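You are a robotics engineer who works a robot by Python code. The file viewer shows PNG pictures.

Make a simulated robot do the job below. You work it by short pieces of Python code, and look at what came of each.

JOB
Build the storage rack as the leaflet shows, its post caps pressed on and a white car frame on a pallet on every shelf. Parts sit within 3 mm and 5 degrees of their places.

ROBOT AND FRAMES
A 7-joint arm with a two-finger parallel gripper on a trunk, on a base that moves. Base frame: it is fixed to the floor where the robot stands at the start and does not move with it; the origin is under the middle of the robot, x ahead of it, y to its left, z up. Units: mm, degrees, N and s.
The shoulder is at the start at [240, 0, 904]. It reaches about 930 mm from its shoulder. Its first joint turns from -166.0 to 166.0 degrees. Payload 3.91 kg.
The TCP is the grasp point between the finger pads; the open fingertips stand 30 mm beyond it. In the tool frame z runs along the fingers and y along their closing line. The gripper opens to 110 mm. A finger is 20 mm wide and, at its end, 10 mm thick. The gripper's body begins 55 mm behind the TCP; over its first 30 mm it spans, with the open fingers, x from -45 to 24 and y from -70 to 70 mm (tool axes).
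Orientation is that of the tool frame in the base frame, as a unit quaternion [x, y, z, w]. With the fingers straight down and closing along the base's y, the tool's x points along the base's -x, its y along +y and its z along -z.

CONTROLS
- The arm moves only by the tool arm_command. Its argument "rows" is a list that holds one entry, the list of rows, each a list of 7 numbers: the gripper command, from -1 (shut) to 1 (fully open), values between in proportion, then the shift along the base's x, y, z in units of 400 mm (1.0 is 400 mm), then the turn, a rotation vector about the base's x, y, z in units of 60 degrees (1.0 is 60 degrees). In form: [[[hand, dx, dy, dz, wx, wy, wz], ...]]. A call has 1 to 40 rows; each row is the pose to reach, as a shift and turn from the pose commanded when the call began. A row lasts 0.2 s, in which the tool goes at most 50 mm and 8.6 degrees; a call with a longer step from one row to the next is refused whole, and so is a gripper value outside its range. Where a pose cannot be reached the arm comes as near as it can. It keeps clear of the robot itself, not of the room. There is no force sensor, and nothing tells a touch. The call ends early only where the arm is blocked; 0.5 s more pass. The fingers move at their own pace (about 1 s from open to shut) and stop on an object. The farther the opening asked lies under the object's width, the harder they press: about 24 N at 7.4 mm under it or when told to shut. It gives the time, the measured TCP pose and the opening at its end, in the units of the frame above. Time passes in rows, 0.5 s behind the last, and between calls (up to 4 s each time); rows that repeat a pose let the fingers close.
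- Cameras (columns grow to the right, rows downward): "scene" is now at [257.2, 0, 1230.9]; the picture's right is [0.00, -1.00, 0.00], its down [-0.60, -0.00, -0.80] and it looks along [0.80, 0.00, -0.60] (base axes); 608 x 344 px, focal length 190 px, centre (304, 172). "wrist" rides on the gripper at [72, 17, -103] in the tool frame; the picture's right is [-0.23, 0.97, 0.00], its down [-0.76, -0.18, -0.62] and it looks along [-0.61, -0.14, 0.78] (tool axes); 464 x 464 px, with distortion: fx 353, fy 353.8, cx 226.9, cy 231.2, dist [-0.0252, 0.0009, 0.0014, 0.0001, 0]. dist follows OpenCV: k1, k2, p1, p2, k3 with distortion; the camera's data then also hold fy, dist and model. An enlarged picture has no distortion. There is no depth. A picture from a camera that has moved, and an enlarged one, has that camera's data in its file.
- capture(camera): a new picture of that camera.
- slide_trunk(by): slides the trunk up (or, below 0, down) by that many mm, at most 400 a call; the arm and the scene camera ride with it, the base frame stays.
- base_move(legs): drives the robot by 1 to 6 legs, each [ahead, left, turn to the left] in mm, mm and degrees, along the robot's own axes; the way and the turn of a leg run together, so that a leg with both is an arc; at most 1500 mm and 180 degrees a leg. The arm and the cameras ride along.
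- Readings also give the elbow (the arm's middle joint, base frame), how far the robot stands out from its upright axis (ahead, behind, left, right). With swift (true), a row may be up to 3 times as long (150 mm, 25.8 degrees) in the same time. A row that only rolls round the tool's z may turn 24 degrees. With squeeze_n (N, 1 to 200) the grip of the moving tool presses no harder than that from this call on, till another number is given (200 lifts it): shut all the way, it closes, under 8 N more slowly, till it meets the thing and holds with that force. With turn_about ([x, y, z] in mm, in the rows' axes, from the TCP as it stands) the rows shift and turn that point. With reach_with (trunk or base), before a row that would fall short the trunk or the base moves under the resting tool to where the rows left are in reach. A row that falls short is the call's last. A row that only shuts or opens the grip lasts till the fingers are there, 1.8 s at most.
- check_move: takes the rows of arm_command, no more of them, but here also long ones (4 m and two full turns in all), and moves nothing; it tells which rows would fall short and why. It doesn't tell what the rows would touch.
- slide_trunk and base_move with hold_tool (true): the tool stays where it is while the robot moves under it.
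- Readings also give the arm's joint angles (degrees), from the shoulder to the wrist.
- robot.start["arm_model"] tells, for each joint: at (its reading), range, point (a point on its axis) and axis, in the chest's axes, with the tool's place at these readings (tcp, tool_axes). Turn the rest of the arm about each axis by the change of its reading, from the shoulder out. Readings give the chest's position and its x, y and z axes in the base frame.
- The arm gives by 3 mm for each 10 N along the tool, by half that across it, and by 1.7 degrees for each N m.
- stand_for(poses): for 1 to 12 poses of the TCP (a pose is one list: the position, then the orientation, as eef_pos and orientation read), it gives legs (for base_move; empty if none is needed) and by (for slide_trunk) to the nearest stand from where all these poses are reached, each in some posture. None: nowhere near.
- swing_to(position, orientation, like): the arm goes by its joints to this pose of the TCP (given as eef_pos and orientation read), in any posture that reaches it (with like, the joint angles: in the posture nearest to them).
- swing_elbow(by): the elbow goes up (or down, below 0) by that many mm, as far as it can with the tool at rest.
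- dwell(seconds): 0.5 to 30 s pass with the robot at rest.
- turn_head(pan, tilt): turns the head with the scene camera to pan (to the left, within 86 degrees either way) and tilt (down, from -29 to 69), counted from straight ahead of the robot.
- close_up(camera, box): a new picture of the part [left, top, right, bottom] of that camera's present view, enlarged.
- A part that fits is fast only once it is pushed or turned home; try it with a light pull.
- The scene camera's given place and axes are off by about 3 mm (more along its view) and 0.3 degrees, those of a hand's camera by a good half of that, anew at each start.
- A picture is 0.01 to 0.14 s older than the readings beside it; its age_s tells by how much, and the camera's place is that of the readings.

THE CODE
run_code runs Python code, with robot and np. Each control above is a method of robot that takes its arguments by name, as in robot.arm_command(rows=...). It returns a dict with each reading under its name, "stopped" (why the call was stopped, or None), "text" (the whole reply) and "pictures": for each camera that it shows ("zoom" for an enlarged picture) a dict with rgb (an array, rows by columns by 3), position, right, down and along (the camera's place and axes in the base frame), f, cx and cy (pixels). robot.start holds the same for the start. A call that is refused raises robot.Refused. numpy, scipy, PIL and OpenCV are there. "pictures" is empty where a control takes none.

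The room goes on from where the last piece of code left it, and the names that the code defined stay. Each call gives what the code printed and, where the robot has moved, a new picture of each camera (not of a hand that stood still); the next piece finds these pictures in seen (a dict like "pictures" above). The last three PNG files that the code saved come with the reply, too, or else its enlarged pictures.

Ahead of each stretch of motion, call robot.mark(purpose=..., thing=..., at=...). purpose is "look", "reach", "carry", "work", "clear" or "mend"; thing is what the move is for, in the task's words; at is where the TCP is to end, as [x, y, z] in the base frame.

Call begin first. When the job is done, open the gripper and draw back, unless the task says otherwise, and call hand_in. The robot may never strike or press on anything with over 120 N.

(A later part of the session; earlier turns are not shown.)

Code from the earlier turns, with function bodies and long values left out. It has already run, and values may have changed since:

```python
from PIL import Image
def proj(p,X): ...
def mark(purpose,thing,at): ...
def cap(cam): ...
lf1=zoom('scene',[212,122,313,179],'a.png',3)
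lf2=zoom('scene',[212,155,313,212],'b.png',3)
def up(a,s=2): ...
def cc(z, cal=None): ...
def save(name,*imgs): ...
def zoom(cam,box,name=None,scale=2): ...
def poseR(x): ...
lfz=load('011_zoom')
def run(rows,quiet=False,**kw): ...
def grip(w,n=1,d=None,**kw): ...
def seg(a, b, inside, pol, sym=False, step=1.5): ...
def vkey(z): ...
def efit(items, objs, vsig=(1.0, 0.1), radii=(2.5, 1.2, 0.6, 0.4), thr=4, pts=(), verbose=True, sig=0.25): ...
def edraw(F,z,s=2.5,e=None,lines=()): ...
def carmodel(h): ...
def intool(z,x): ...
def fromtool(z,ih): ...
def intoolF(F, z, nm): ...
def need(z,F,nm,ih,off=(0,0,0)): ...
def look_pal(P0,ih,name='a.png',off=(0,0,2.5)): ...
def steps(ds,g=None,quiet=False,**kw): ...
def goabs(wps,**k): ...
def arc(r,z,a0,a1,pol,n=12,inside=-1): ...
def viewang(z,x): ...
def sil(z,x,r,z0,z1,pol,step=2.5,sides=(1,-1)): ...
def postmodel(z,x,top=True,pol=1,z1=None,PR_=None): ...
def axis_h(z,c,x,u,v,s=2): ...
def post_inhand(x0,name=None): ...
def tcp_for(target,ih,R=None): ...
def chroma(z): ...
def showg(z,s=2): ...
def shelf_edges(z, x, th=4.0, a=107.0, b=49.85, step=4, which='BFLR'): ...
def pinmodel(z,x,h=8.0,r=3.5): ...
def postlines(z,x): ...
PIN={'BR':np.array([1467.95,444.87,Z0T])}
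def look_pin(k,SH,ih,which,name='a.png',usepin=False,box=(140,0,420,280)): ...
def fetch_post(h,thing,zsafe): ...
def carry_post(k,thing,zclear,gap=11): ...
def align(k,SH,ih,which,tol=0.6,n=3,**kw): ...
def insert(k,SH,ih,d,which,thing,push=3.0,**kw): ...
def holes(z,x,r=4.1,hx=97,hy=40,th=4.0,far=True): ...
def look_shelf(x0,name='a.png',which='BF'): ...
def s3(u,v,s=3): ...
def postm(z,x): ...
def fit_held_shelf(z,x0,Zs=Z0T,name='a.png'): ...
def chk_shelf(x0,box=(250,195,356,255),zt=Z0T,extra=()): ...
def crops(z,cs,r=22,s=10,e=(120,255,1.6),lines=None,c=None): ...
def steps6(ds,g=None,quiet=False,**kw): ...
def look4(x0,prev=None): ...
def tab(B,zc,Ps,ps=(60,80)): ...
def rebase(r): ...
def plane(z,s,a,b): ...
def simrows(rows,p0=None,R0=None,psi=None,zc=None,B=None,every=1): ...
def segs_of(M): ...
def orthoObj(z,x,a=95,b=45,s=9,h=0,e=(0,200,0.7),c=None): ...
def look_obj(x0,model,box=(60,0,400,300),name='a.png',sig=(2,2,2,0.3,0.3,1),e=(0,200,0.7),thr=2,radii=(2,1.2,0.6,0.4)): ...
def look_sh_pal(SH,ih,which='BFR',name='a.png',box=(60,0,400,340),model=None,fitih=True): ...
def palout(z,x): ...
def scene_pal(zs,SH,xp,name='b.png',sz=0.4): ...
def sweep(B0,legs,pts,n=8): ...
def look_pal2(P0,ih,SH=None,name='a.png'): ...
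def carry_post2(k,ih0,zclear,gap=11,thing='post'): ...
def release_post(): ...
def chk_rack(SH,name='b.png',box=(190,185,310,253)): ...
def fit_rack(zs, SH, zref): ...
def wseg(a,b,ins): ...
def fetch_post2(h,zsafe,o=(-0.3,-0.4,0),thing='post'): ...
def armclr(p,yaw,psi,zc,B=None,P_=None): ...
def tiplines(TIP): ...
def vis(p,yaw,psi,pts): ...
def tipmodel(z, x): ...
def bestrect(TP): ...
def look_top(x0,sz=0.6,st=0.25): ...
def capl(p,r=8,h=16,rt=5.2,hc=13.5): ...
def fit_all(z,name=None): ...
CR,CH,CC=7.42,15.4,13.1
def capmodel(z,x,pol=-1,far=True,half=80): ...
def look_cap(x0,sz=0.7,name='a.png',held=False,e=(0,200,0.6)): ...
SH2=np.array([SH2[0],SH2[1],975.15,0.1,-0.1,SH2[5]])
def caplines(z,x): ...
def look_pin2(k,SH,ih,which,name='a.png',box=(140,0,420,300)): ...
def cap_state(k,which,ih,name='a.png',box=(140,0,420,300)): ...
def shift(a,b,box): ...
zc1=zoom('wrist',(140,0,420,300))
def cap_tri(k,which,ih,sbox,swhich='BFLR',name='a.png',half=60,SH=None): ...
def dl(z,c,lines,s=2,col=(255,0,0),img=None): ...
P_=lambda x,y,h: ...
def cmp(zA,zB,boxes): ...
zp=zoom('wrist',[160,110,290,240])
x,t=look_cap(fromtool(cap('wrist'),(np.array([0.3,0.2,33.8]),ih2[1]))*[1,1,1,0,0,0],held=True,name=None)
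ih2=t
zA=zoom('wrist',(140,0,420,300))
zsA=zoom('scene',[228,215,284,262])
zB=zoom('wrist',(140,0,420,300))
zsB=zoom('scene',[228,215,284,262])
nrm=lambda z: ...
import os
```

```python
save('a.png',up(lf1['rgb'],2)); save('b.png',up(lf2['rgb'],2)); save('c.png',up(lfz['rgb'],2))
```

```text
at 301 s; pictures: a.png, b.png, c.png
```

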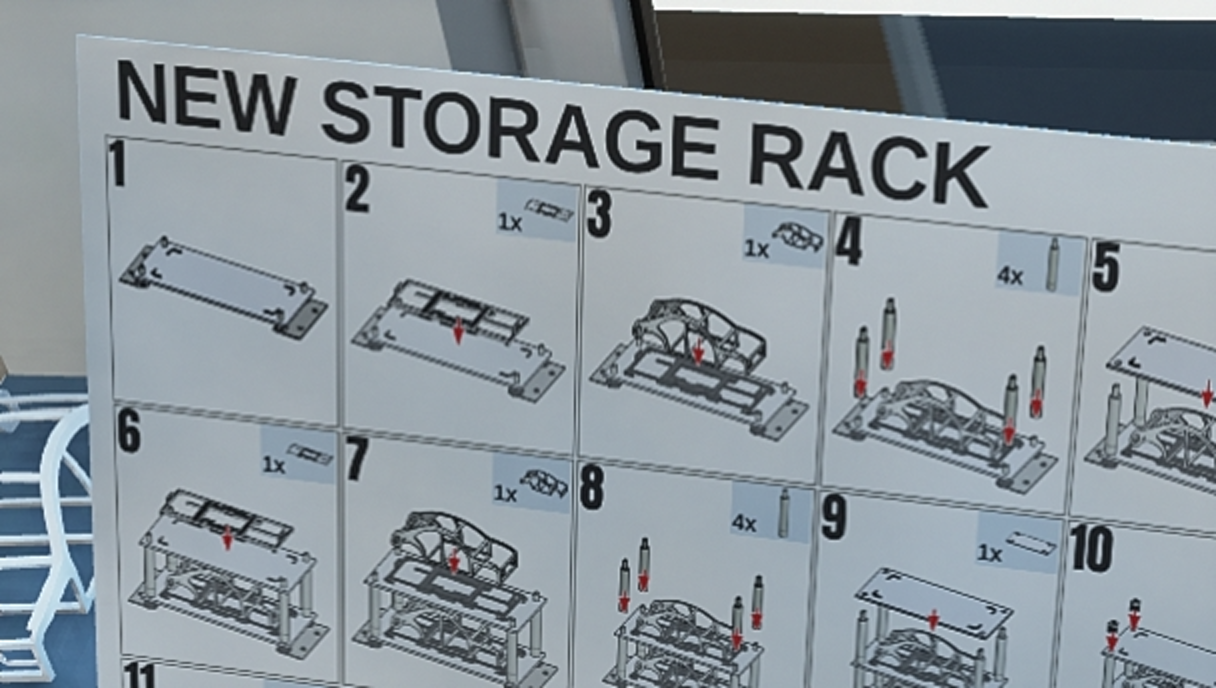

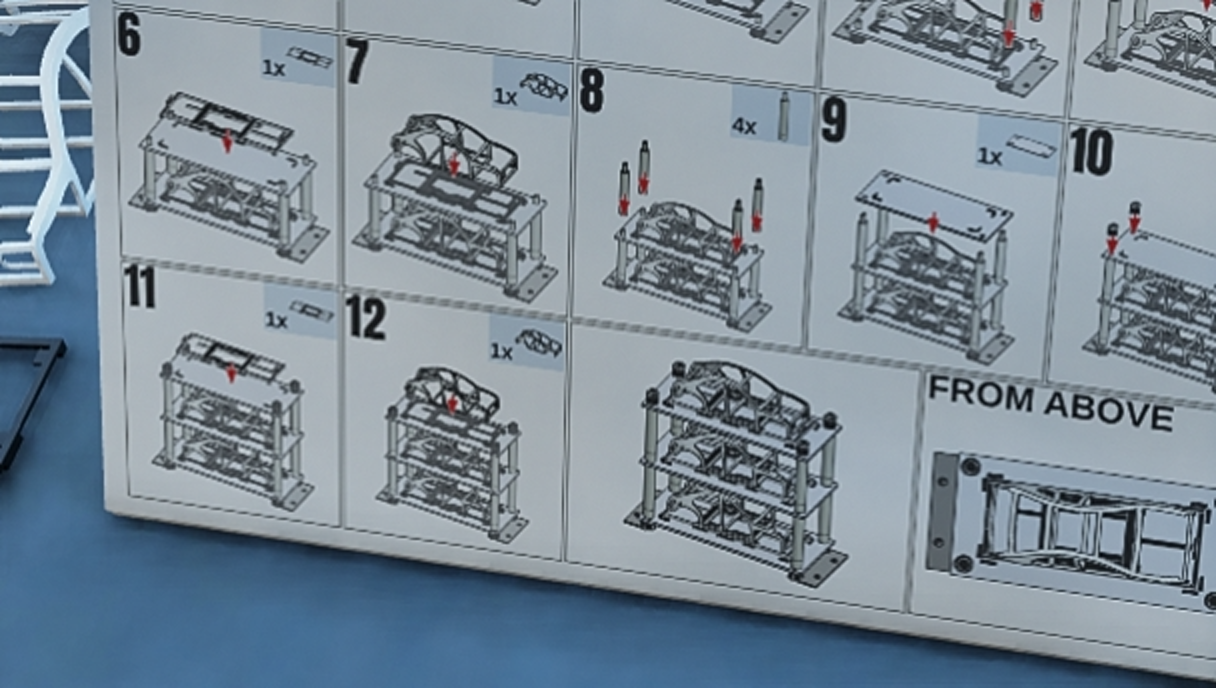

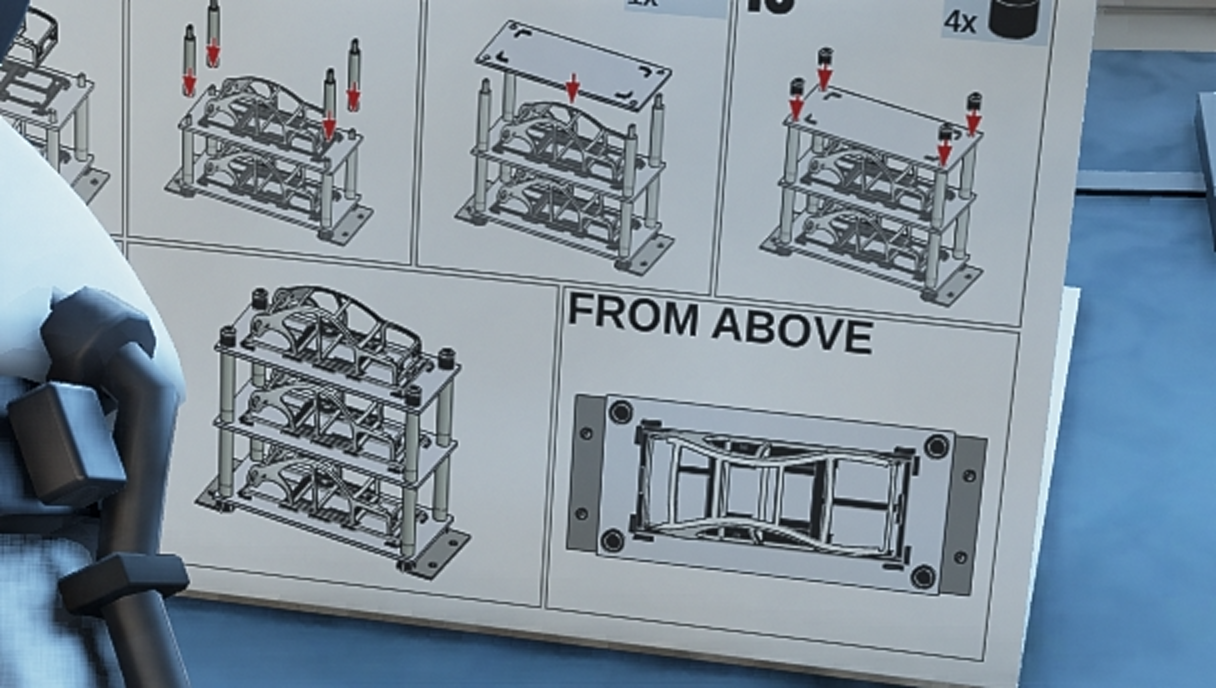

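```python
w0=cap('wrist')
xb=np.r_[PIN['BR'],0,0,0]
c=proj(cc(w0),xb[:3]+[0,0,6])[0]; print(c)
zb_=zoom('wrist',[c[0]-50,0,c[0]+50,100])
zwf=zoom('wrist',(140,0,420,300))
a1,_=viewang(zb_,xb); a2,_=viewang(zc1,xb)
F=efit([(zb_,'c',arc(CR,0,a1-70,a1+70,-1,22)+arc(CR,CC,a1+110,a1+250,-1,22)),(zwf,'sh',shelf_edges(zwf,SH2,which='FR',step=2.5)),
        (zc1,'c',arc(CR,0,a2-70,a2+70,-1,22)+arc(CR,CC,a2+110,a2+250,-1,22)),(zc1,'sh',shelf_edges(zc1,SH2,which='BR',step=2.5))],
       {'c':(xb,[2,2,2,2,2,0.001]),'sh':(SH2,[0.01]*6)},vsig=(1.5,0.12),radii=(3,1.5,0.8,0.4),thr=2)
save('a.png',edraw(F,zb_,2),edraw(F,zc1,2))
```

```text
[371.72  -1.67]
c [1466.86  444.98  976.31    0.     -0.98   -0.  ] sd [0.17 0.17 0.26 0.8  1.36 0.  ]
sh [1369.95  405.49  975.15    0.1    -0.1     0.09] sd [0.01 0.01 0.01 0.01 0.01 0.01]
 views [('wrist', [0.16, -1.83, 2.06, 0.03, -0.02, 0.05]), ('wrist', [-1.91, 0.61, 1.41, -0.01, 0.13, -0.36])]
 edges [('wrist', 'c', '20/20/44', 0.04), ('wrist', 'sh', '58/60/162', 0.02), ('wrist', 'c', '43/43/44', 0.03), ('wrist', 'sh', '89/90/162', 0.07)] pts []
at 301 s; pictures: a.png
```

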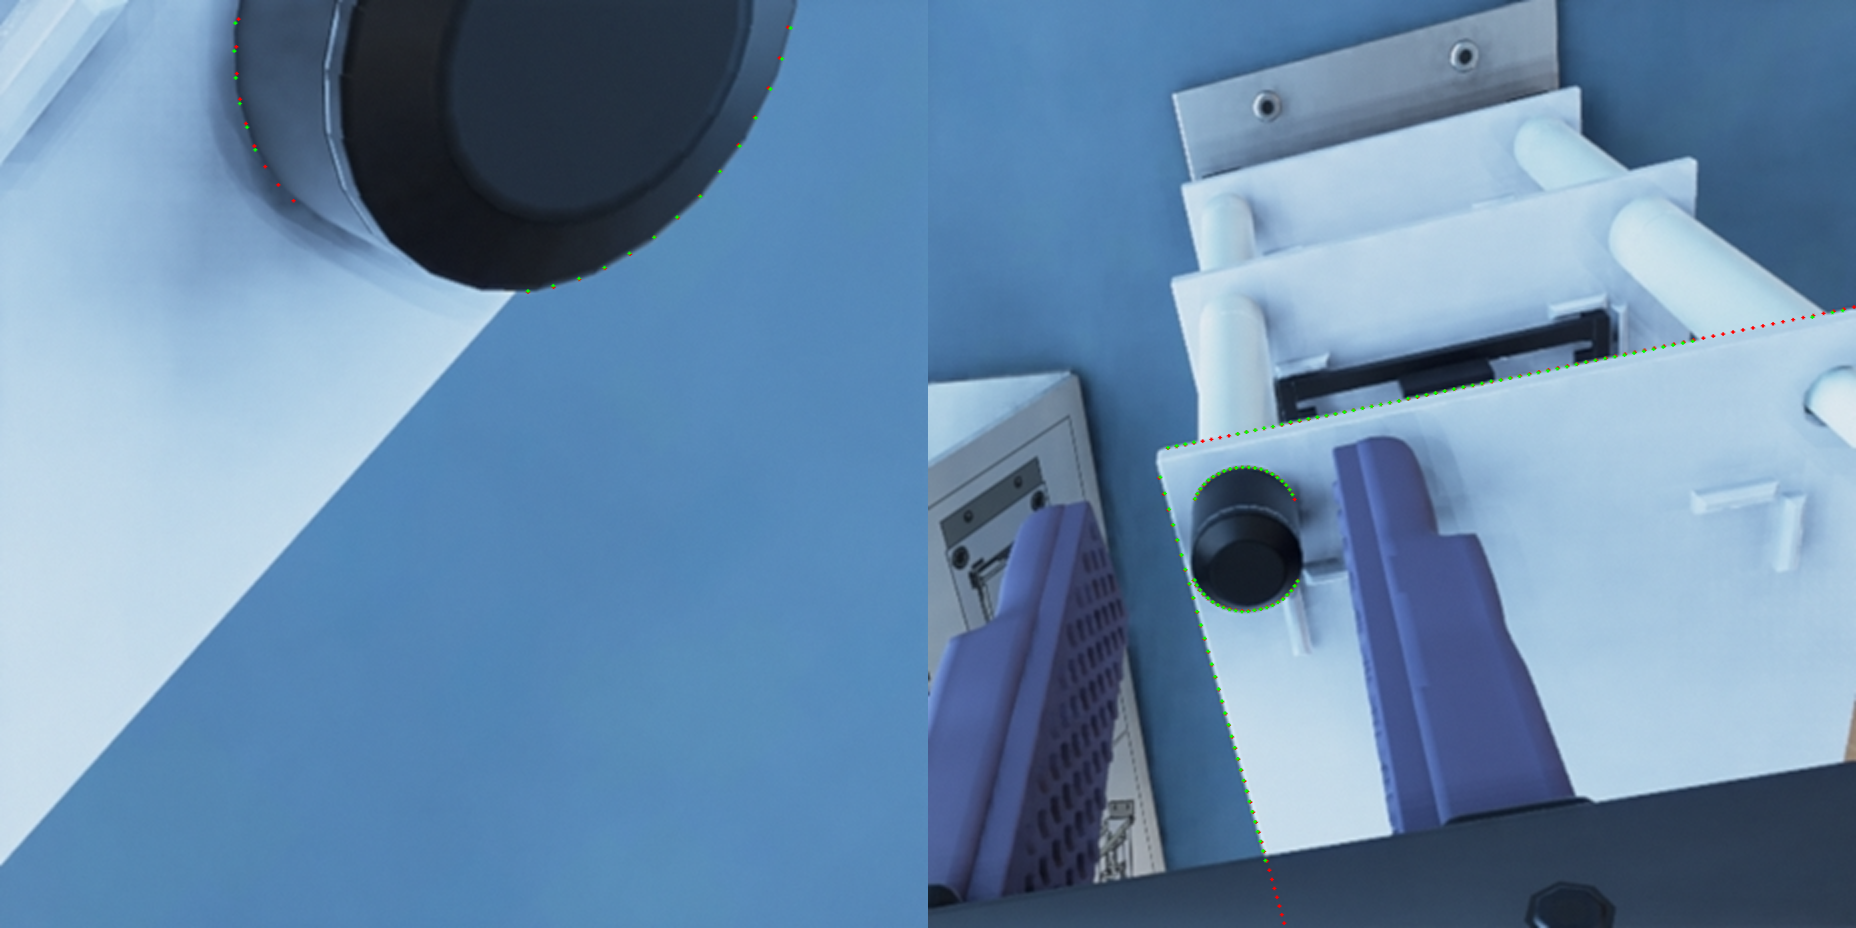

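```python
mark('mend','post cap',(1466.5,365.5,1012))
r=steps([(0,0,8),(0,0,24),(0,0,38)])
d=cap_state('FR','FR',ih2)
d3,F=cap_tri('FR','FR',ih2,[172,192,280,262],swhich='FL',name=None)
c=proj(cc(cap('scene')),PIN['FR']+[0,0,8])[0]; zs=zoom('scene',[c[0]-16,c[1]-12,c[0]+16,c[1]+10]); save('b.png',up(zs['rgb'],2))
```

```text
t 301.7 p [1465.79  365.21 1052.72] eef [1465.69  365.08 1052.6 ] yaw -39.98 zaxis deg [-0.06 -0.1 ] w 14.1 | q [-104.  108.   70.  140.   63.   88.  -88.] elb [1273.   61. 1254.] chest z 1130.6 stopped None
   meas-cmd [-2.47 -1.08  0.16] eef-cmd [-2.56 -1.21  0.04] rot [-0.13  0.01  0.27]
cap [1466.36  364.99 1018.95] inl 37 38 bottom in tool [-0.57  0.27 33.77]
inliers ['91/94'] need [  1.67  -0.97 -42.91]
load [-2.47 -1.08  0.16] [-2.56 -1.21  0.04] w 14.1
tri need [  0.63   0.4  -39.64] ['37/38', '91/92', '143/153', '25/25']
at 302 s; pictures: scene, wrist, a.png, b.png
```

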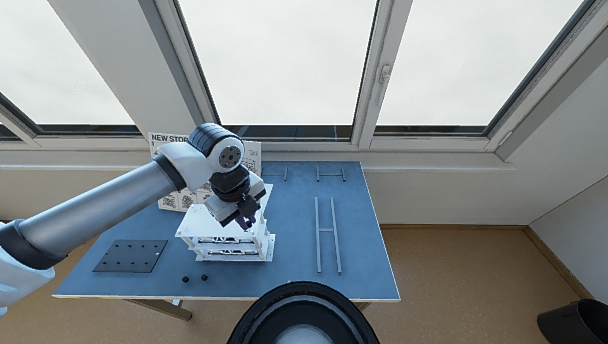

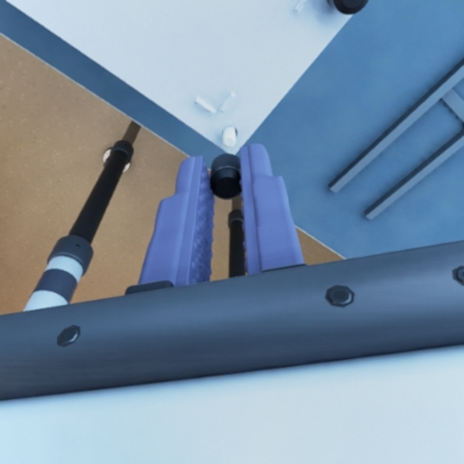

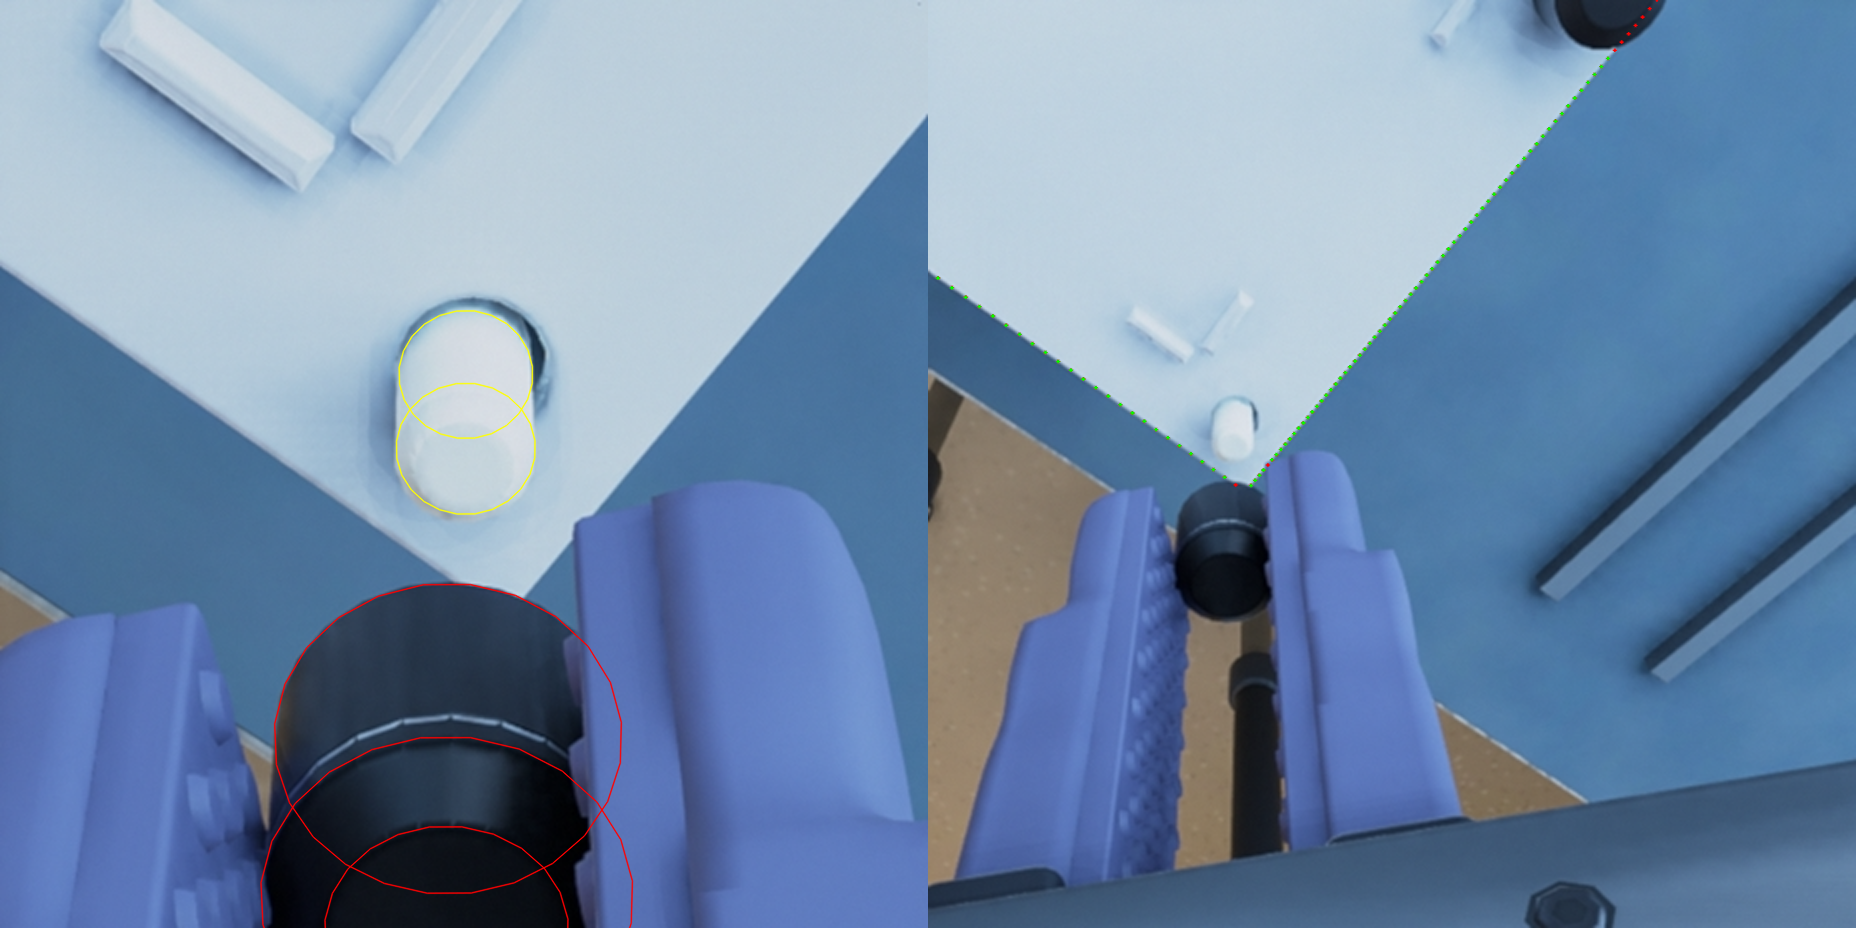

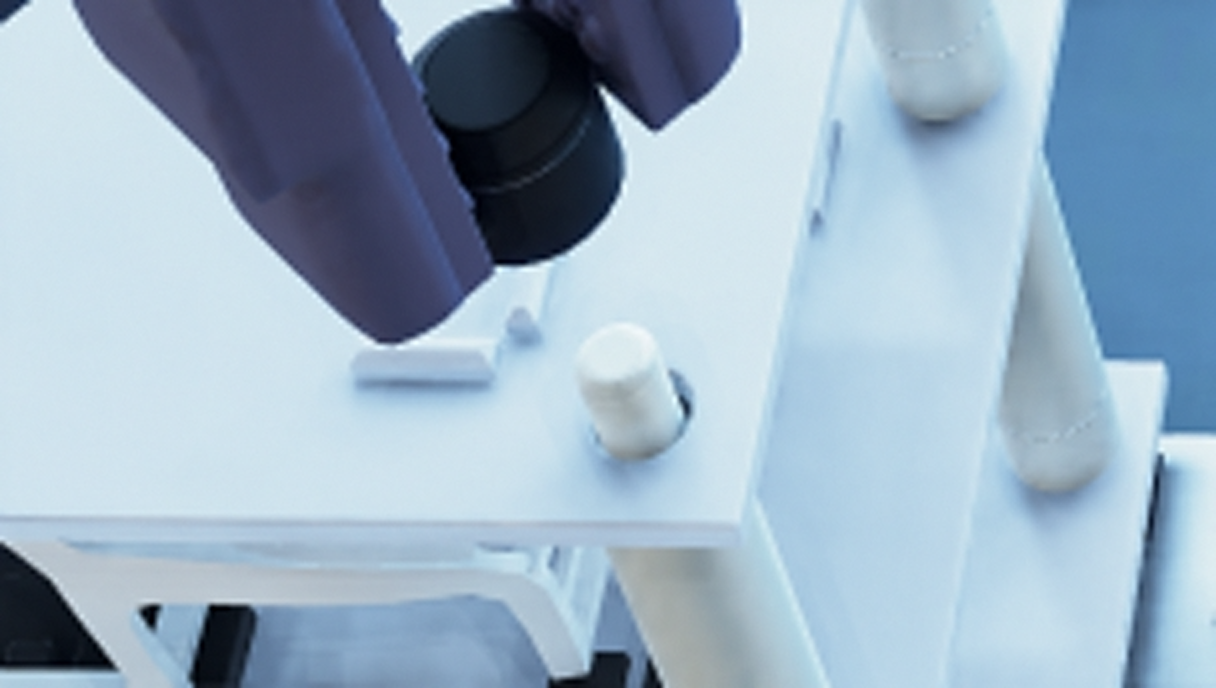

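```python
r=steps([(0.2,0.4,-12),(0.3,0.8,-23),(0.3,0.9,-27.3)])
d3,F=cap_tri('FR','FR',ih2,[172,192,280,262],swhich='FL',name='b.png')
```

```text
t 302.6 p [1466.26  366.96 1025.64] eef [1466.31  366.53 1025.8 ] yaw -39.93 zaxis deg [-0.02  0.  ] w 14.1 | q [-104.  107.   75.  142.   68.   86.  -89.] elb [1269.   68. 1247.] chest z 1130.6 stopped None
   meas-cmd [-2.29 -0.23  0.39] eef-cmd [-2.24 -0.65  0.54] rot [-0.03 -0.04  0.32]
tri need [ -0.2   -0.04 -12.45] ['37/38', '68/69', '145/155', '25/25']
at 303 s; pictures: scene, wrist, b.png
```

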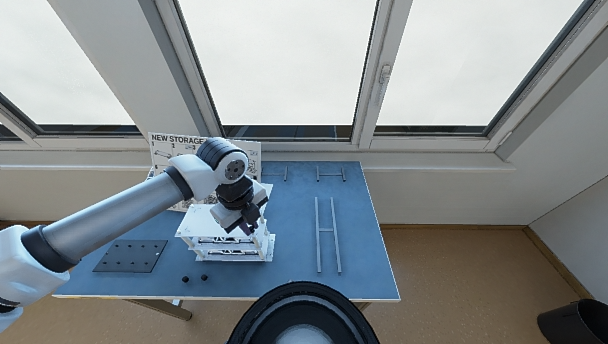

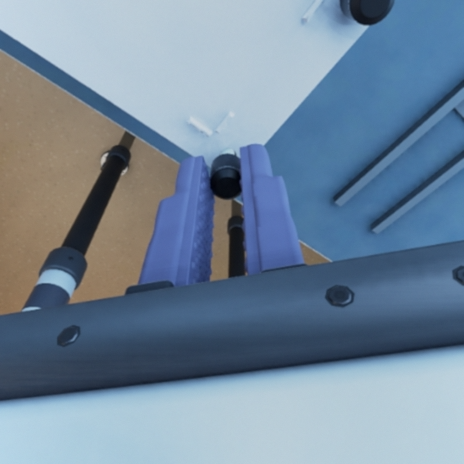

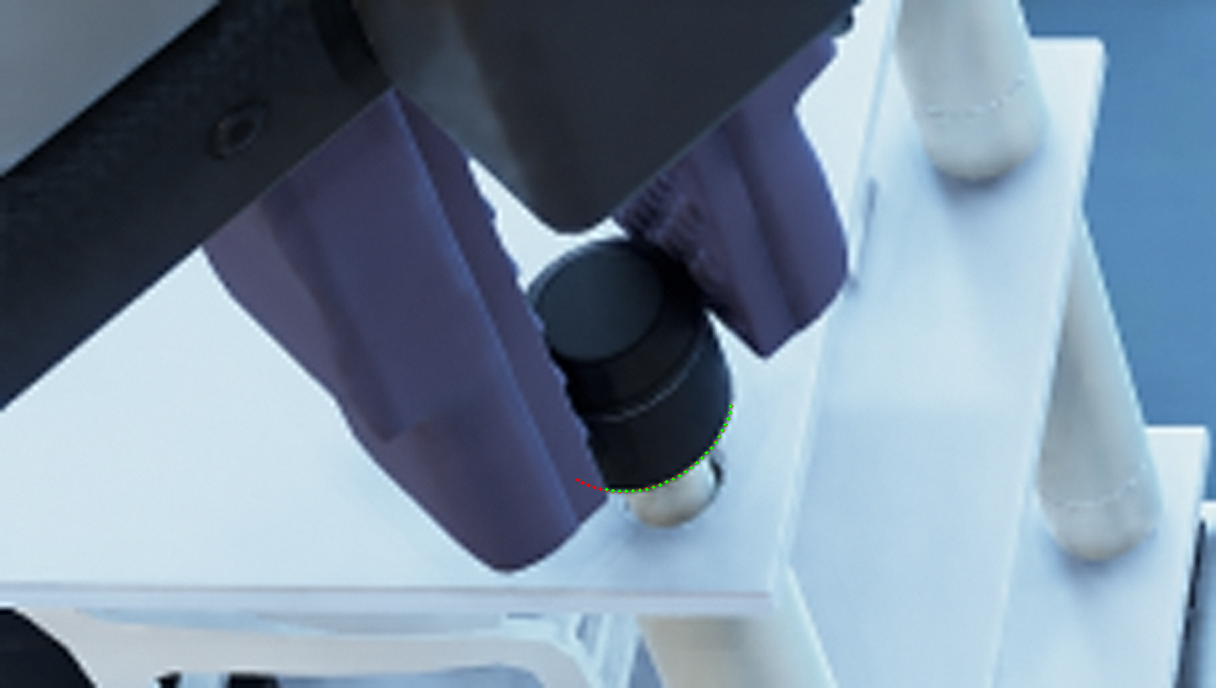

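```python
mark('work','post cap',(1466.5,366,1012))
r=steps([(-0.1,0.2,-4),(-0.2,0.4,-9),(-0.2,0.5,-13),(-0.2,0.5,-16),(-0.2,0.5,-18.2),(-0.2,0.5,-18.2)])
d3,F=cap_tri('FR','FR',ih2,[172,192,280,262],swhich='FL',name='b.png')
d=cap_state('FR','FR',ih2)
zA=zoom('wrist',(140,0,420,300)); zsA=zoom('scene',[228,215,284,262])
```

```text
t 303.9 p [1467.52  367.57 1013.24] eef [1467.92  366.6  1013.9 ] yaw -39.92 zaxis deg [-0.03  0.09] w 14.1 | q [-103.  107.   77.  142.   70.   84.  -89.] elb [1266.   69. 1242.] chest z 1130.2 stopped None
   meas-cmd [-0.84 -0.12  6.18] eef-cmd [-0.43 -1.08  6.84] rot [ 0.06 -0.03  0.33]
tri need [-1.15 -0.37 -0.38] ['37/38', '58/58', '150/155', '25/25']
cap [1468.13  367.46  979.47] inl 36 38 bottom in tool [-0.58  0.28 33.77]
inliers ['59/61'] need [ 0.13 -2.1  -3.78]
load [-0.84 -0.12  6.18] [-0.43 -1.08  6.84] w 14.1
at 304 s; pictures: scene, wrist, b.png, a.png
```

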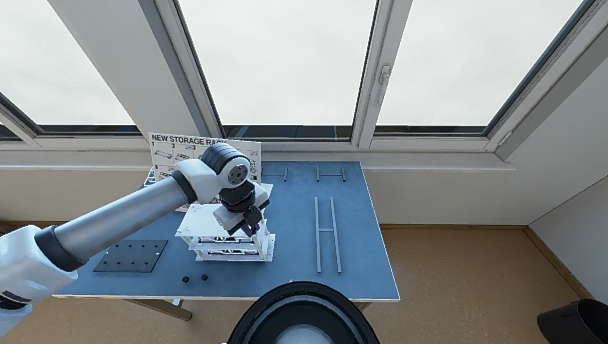

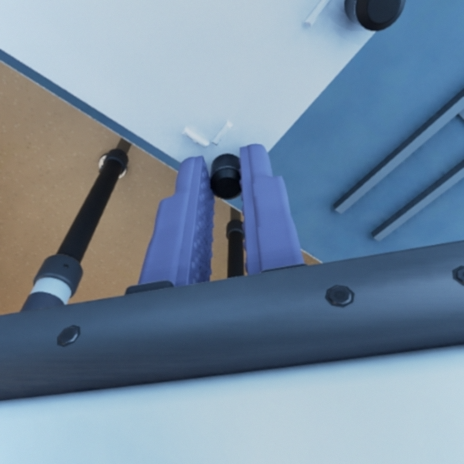

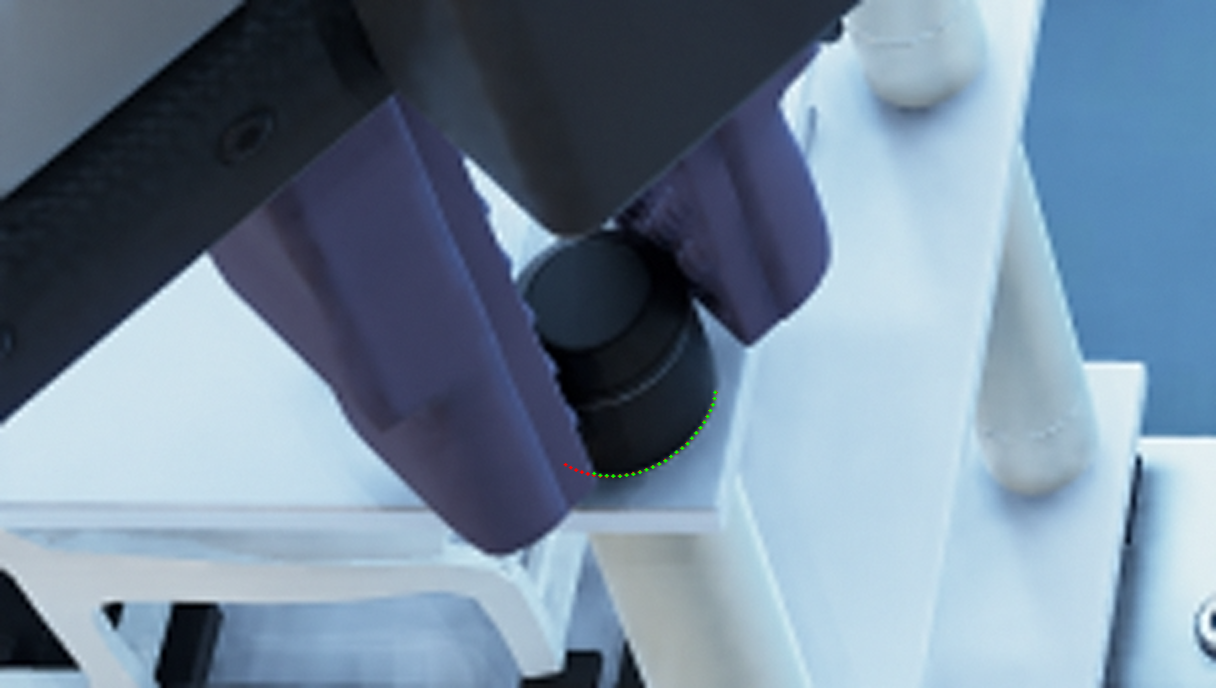

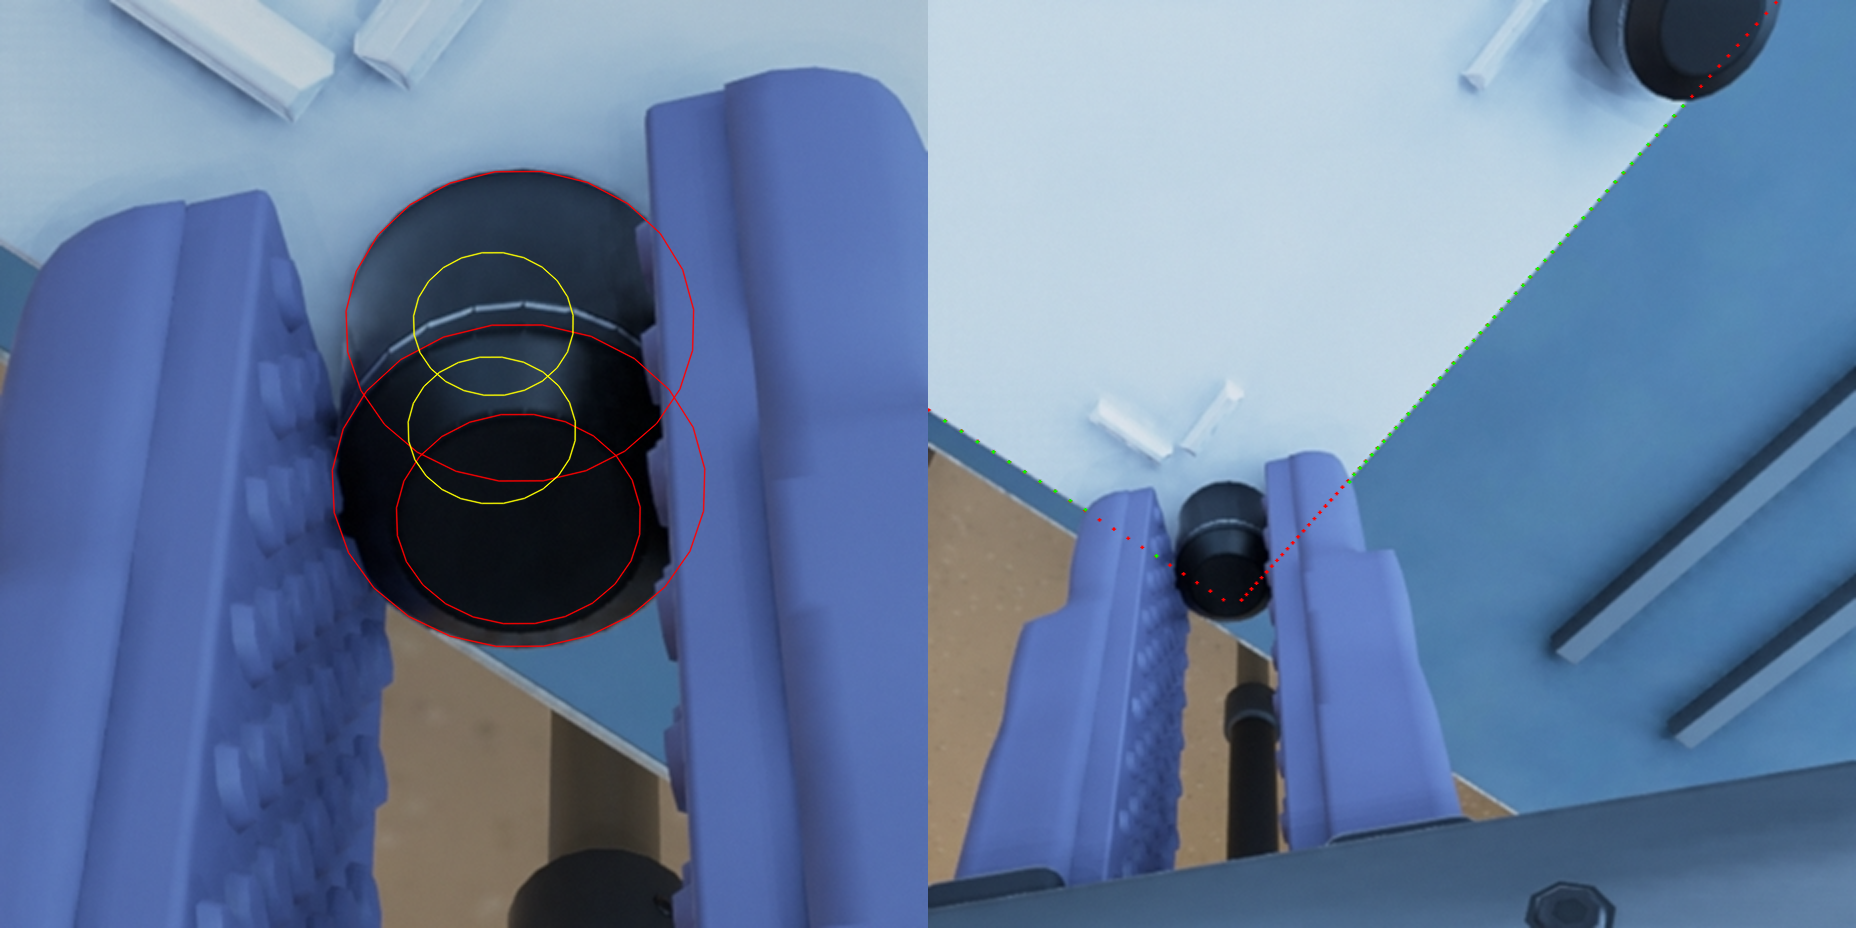

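```python
r=steps([(0,0,3.5),(0,0,6),(0,0,7.5),(0,0,7.5)])
zB=zoom('wrist',(140,0,420,300))
cmp(zA,zB,dict(locator=(160,370,335,465),cap=(255,470,335,620),H=(620,560,820,760)))
d3,F=cap_tri('FR','FR',ih2,[172,192,280,262],swhich='FL',name=None)
zsB=zoom('scene',[228,215,284,262]); save('b.png',up(np.clip(128+4*(nrm(zsB)-nrm(zsA)),0,255).astype(np.uint8),2))
```

```text
t 304.8 p [1467.84  365.85 1015.71] eef [1468.17  366.76 1015.2 ] yaw -40.04 zaxis deg [-0.08 -0.02] w 14.1 | q [-103.  107.   77.  142.   69.   84.  -89.] elb [1267.   67. 1245.] chest z 1130.5 stopped None
   meas-cmd [-0.51 -1.84  1.16] eef-cmd [-0.18 -0.92  0.64] rot [-0.04  0.03  0.21]
locator (array([ 0.59, -3.2 ], dtype=float32), 0.977)
cap (array([-0.01,  0.04], dtype=float32), 0.999)
H (array([ 0.63, -3.16], dtype=float32), 0.995)
tri need [-1.15 -0.31 -2.41] ['37/38', '57/59', '140/147', '24/25']
at 305 s; pictures: scene, wrist, a.png, b.png
```

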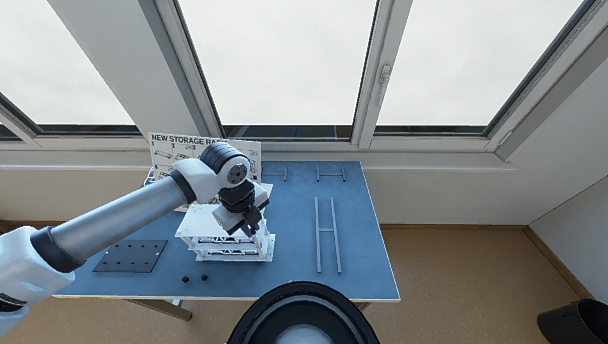

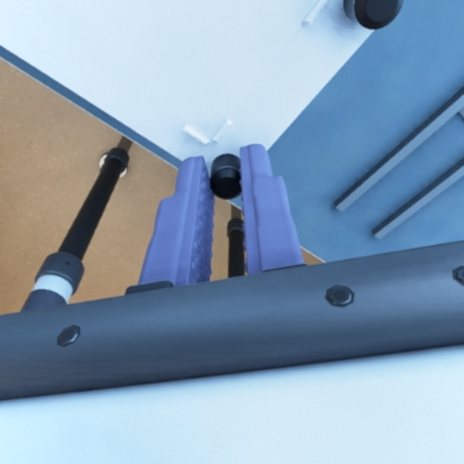

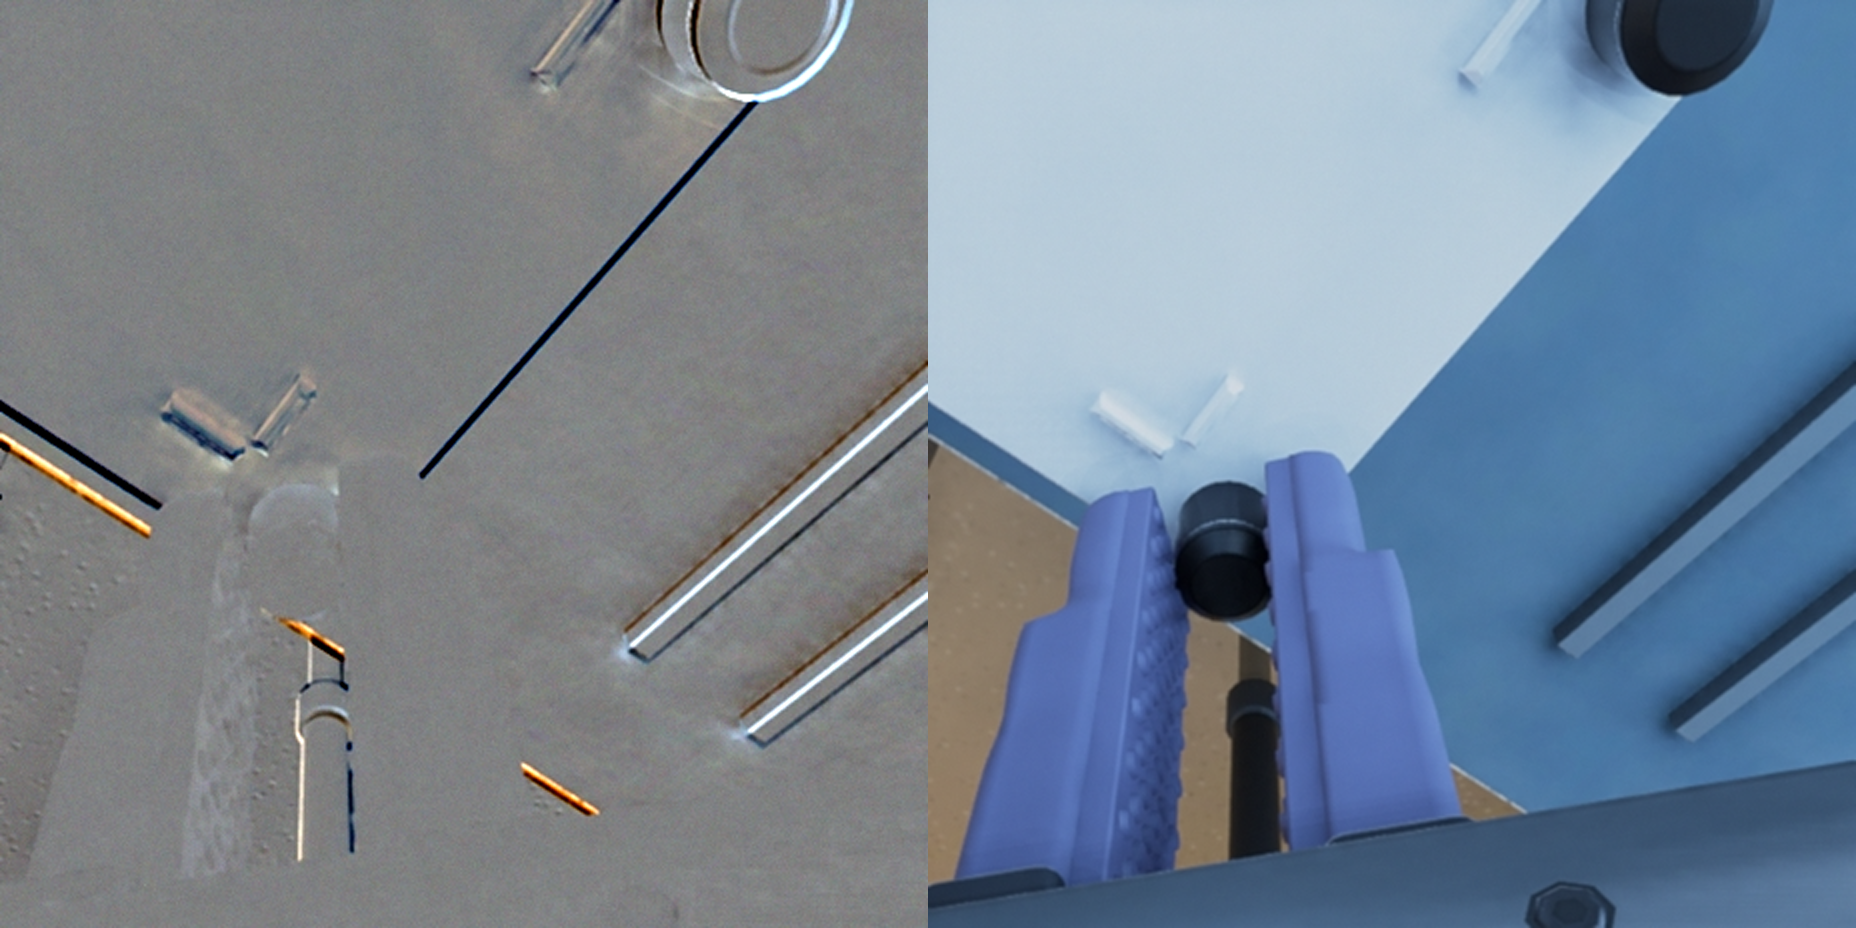

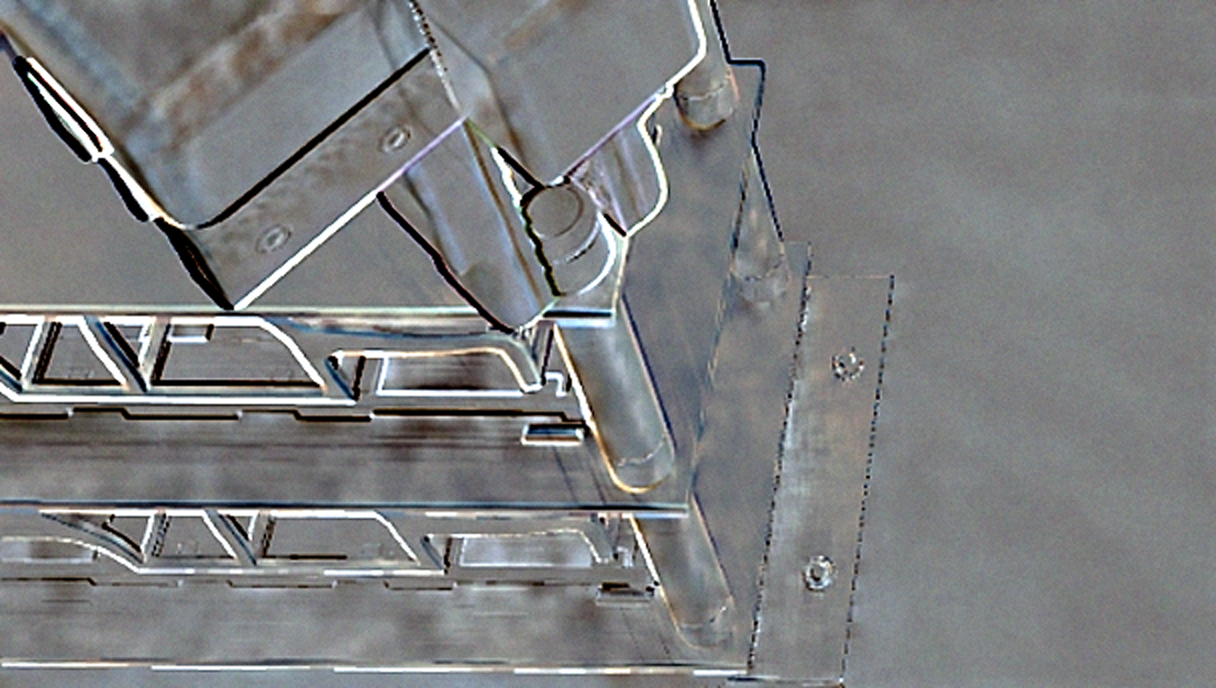

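```python
L=sorted(os.listdir('pics'))
import json
N=sorted([(int(f.split('_')[0]),f) for f in L if f.endswith('.json')])
print(open('pics/'+N[-1][1]).read()[:700])
for n,f in N[-190:-140]:
    j=json.load(open('pics/'+f)); print(n,f,np.round(j['position'],0),round(j['f']),round(j['cx']),round(j['cy']))
```

```text
{"position": [1430.9, -398.5, 1119.6], "right": [0.9967, 0.0808, -0.0011], "down": [0.0639, -0.7802, 0.6223], "along": [0.0493, -0.6203, -0.7828], "f": 353.0, "cx": 226.9, "cy": 231.2, "fy": 353.8, "dist": [-0.0252, 0.0009, 0.0014, 0.0001, 0], "model": "radial", "age_s": 0.043}
847 847_zoom.json [1427. -748. 1442.] 933 687 -98
848 848_scene.json [1427. -748. 1442.] 190 304 172
849 849_zoom.json [1427. -748. 1442.] 3037 1120 -788
850 850_zoom.json [1474. -410. 1115.] 537 149 359
851 851_scene.json [1427. -748. 1442.] 190 304 172
851 851_wrist.json [1474. -410. 1115.] 353 227 231
853 853_wrist.json [1474. -408. 1118.] 353 227 231
854 854_zoom.json [1474. -408. 1118.] 537 149 359
855 855_scene.json [1428. -746. 1442.] 190 304 172
855 855_wrist.json [1474. -408. 1118.] 353 227 231
856 856_zoom.json [1428. -746. 1442.] 1389 655 -315
857 857_wrist.json [1474. -408. 1118.] 353 227 231
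858 858_wrist.json [1474. -408. 1118.] 353 227 231
859 859_zoom.json [1474. -408. 1118.] 1816 232 506
860 860_zoom.json [1474. -408. 1118.] 537 149 359
861 861_wrist.json [1474. -408. 1118.] 353 227 231
862 862_zoom.json [1474. -408. 1118.] 1814 236 511
863 863_wrist.json [1474. -408. 1118.] 353 227 231
864 864_zoom.json [1474. -408. 1118.] 1816 232 506
865 865_zoom.json [1474. -408. 1118.] 537 149 359
866 866_zoom.json [1428. -746. 1442.] 933 687 -98
867 867_scene.json [1428. -746. 1442.] 190 304 172
868 868_zoom.json [1428. -746. 1442.] 3037 1136 -772
870 870_wrist.json [1429. -399. 1126.] 353 227 231
871 871_wrist.json [1429. -399. 1126.] 353 227 231
872 872_wrist.json [1429. -399. 1126.] 353 227 231
873 873_zoom.json [1429. -399. 1126.] 1816 232 506
874 874_zoom.json [1429. -399. 1126.] 537 149 359
875 875_wrist.json [1429. -399. 1126.] 353 227 231
876 876_zoom.json [1429. -399. 1126.] 1814 216 562
877 877_wrist.json [1429. -399. 1126.] 353 227 231
878 878_zoom.json [1429. -399. 1126.] 1816 232 506
879 879_zoom.json [1429. -399. 1126.] 537 149 359
880 880_zoom.json [1428. -746. 1441.] 933 687 -98
881 881_scene.json [1428. -746. 1441.] 190 304 172
882 882_zoom.json [1428. -746. 1441.] 3037 1152 -740
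883 883_scene.json [1428. -746. 1441.] 190 304 172
883 883_wrist.json [1429. -399. 1126.] 353 227 231
884 884_wrist.json [1429. -399. 1126.] 353 227 231
885 885_zoom.json [1429. -399. 1126.] 3263 203 936
887 887_wrist.json [1431. -398. 1114.] 353 227 231
888 888_wrist.json [1431. -398. 1114.] 353 227 231
889 889_wrist.json [1431. -398. 1114.] 353 227 231
890 890_zoom.json [1431. -398. 1114.] 1816 232 506
891 891_zoom.json [1431. -398. 1114.] 537 149 359
892 892_wrist.json [1431. -398. 1114.] 353 227 231
893 893_zoom.json [1431. -398. 1114.] 1814 247 475
894 894_wrist.json [1431. -398. 1114.] 353 227 231
895 895_zoom.json [1431. -398. 1114.] 1816 232 506
896 896_zoom.json [1431. -398. 1114.] 537 149 359
at 305 s; pictures: none, as the robot has not moved
```

```python
def loadpic(n,kind,cam):
    j=json.load(open(f'pics/{n}_{kind}.json')); z={k:(np.array(v) if isinstance(v,list) else v) for k,v in j.items()}
    z['rgb']=np.array(Image.open(f'pics/{n}_{kind}.png').convert('RGB')); z['cam']=cam; return z
for n,f in N:
    if n>=795:
        j=json.load(open('pics/'+f))
        if 'zoom' in f and (j['position'][2]>1400 and round(j['f'])!=3037 or 1250<j['f']<1270): print(n,np.round(j['position'],1),round(j['f']),end=' | ')
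```

```text
813 [1427.5 -746.2 1441.9] 2968 | 818 [1427.5 -746.2 1441.9] 933 | 832 [1427.3 -747.  1442.3] 933 | 847 [1427.1 -747.5 1442.3] 933 | 856 [1427.5 -746.4 1441.7] 1389 | 866 [1427.5 -746.4 1441.7] 933 | 880 [1427.5 -746.3 1441.1] 933 | 897 [1427.1 -747.5 1441.7] 933 | 908 [1427.5 -746.3 1441. ] 933 | 923 [1427.5 -746.2 1443.4] 933 | 932 [1427.3 -746.8 1443.7] 933 | 939 [1427.4 -746.3 1443.4] 1389 | 940 [1430.1 -399.7 1130.4] 1254 | 943 [1430.3 -399.6 1130.3] 1254 | 947 [1428.3 -399.5 1127.4] 1254 | 948 [1426.9 -748.5 1444.1] 1389 | 956 [1428.1 -400.1 1116.9] 1254 | 969 [1427.5 -746.3 1443.4] 933 | 973 [1427.5 -746.3 1443.4] 1389 | 980 [1427.5 -746.3 1443.4] 933 | 984 [1427.5 -746.3 1443.4] 1389 | 999 [1427.4 -746.3 1444.6] 933 | 1003 [1427.4 -746.3 1444.6] 2968 | 1010 [1427.4 -746.3 1444.6] 933 | 1019 [1427.1 -747.3 1445.1] 933 | 1029 [1427.1 -747.3 1445.1] 1389 | 1037 [1427.4 -746.4 1444.5] 933 | 1040 [1427.4 -746.4 1444.5] 1389 |
at 305 s; pictures: none, as the robot has not moved
```

```python
for n,f in N:
    if 760<=n<813:
        j=json.load(open('pics/'+f))
        if 'zoom' in f and j['position'][2]>1400: print(n,np.round(j['position'],1),round(j['f']),end=' | ')
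```

```text
779 [1427.5 -746.2 1442.1] 933 | def campose(z,cal=None):
    c=CAL[z['cam']] if cal is None else cal
    Rc=RT.T@np.c_[z['right'],z['down'],z['along']]; u_,_,v_=np.linalg.svd(Rc); Rc=u_@v_
    return T(z['position'])+Rc@c[:3], Rc@Rot.from_rotvec(np.radians(c[3:6])).as_matrix()

at 305 s; pictures: none, as the robot has not moved
```

```python
s779=loadpic(779,'zoom','scene'); s939=loadpic(939,'zoom','scene'); w940=loadpic(940,'zoom','wrist'); w956=loadpic(956,'zoom','wrist')
def full(z,x,h=75):
    a,_=viewang(z,x); return arc(CR,0,a-h,a+h,-1,22)+arc(CR,CC,a+105,a+255,-1,22)
def near(m,x,SH,d=70):
    m=np.array(m); P=m[:,:3]@poseR(SH).T+SH[:3]; return m[np.linalg.norm(P-x[:3],axis=1)<d].tolist()
xb=np.r_[PIN['BR'],0,0,0]; xf=np.r_[PIN['FR'],0,0,0]
print('BR')
F=efit([(s779,'c',full(s779,xb)),(s779,'sh',shelf_edges(s779,SH2,step=2.5)),(zc1,'c',full(zc1,xb)),(zc1,'sh',shelf_edges(zc1,SH2,which='BR',step=2.5)),(zb_,'c',full(zb_,xb)),(zwf,'sh',shelf_edges(zwf,SH2,which='FR',step=2.5))],
       {'c':(xb,[2,2,2,2,2,0.001]),'sh':(SH2,[0.01]*6)},vsig=(2,0.15),radii=(3,1.5,0.8,0.4),thr=2)
print('FR')
F2=efit([(s939,'c',full(s939,xf)),(s939,'sh',shelf_edges(s939,SH2,which='FR',step=2.5)),(w940,'c',full(w940,xf)),(w940,'sh',shelf_edges(w940,SH2,which='FR',step=2.5))],
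       {'c':(xf,[2,2,2,2,2,0.001]),'sh':(SH2,[0.01]*6)},vsig=(2,0.15),radii=(3,1.5,0.8,0.4),thr=2)
save('a.png',edraw(F2,s939,3)); save('b.png',edraw(F,s779,3)[100:400,1200:1600].repeat(3,0).repeat(3,1))
```

```text
BR
c [1466.89  445.14  976.36   -0.12   -0.69    0.  ] sd [0.14 0.16 0.21 0.81 1.16 0.  ]
sh [1369.95  405.49  975.15    0.1    -0.1     0.09] sd [0.01 0.01 0.01 0.01 0.01 0.01]
 views [('scene', [0.57, -0.29, 2.29, -0.13, -0.13, -0.02]), ('wrist', [0.22, -1.7, 1.72, 0.07, -0.06, 0.07]), ('wrist', [-2.21, 0.57, 2.07, 0.02, 0.22, -0.42])]
 edges [('scene', 'c', '31/41/44', 0.12), ('scene', 'sh', '245/311/324', 0.1), ('wrist', 'c', '41/42/44', 0.03), ('wrist', 'sh', '88/89/162', 0.05), ('wrist', 'c', '19/21/44', 0.06), ('wrist', 'sh', '59/59/162', 0.02)] pts []
FR
c [1466.88  365.27  975.85   -0.84   -0.4     0.  ] sd [0.12 0.14 0.16 0.98 0.79 0.  ]
sh [1369.95  405.49  975.15    0.1    -0.1     0.09] sd [0.01 0.01 0.01 0.01 0.01 0.01]
 views [('scene', [-0.48, 0.49, 1.32, 0.02, -0.07, -0.09]), ('wrist', [-0.58, -1.64, 2.28, 0.01, -0.01, 0.01])]
 edges [('scene', 'c', '44/44/44', 0.07), ('scene', 'sh', '49/61/162', 0.09), ('wrist', 'c', '44/44/44', 0.03), ('wrist', 'sh', '29/31/162', 0.01)] pts []
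at 305 s; pictures: a.png, b.png
```

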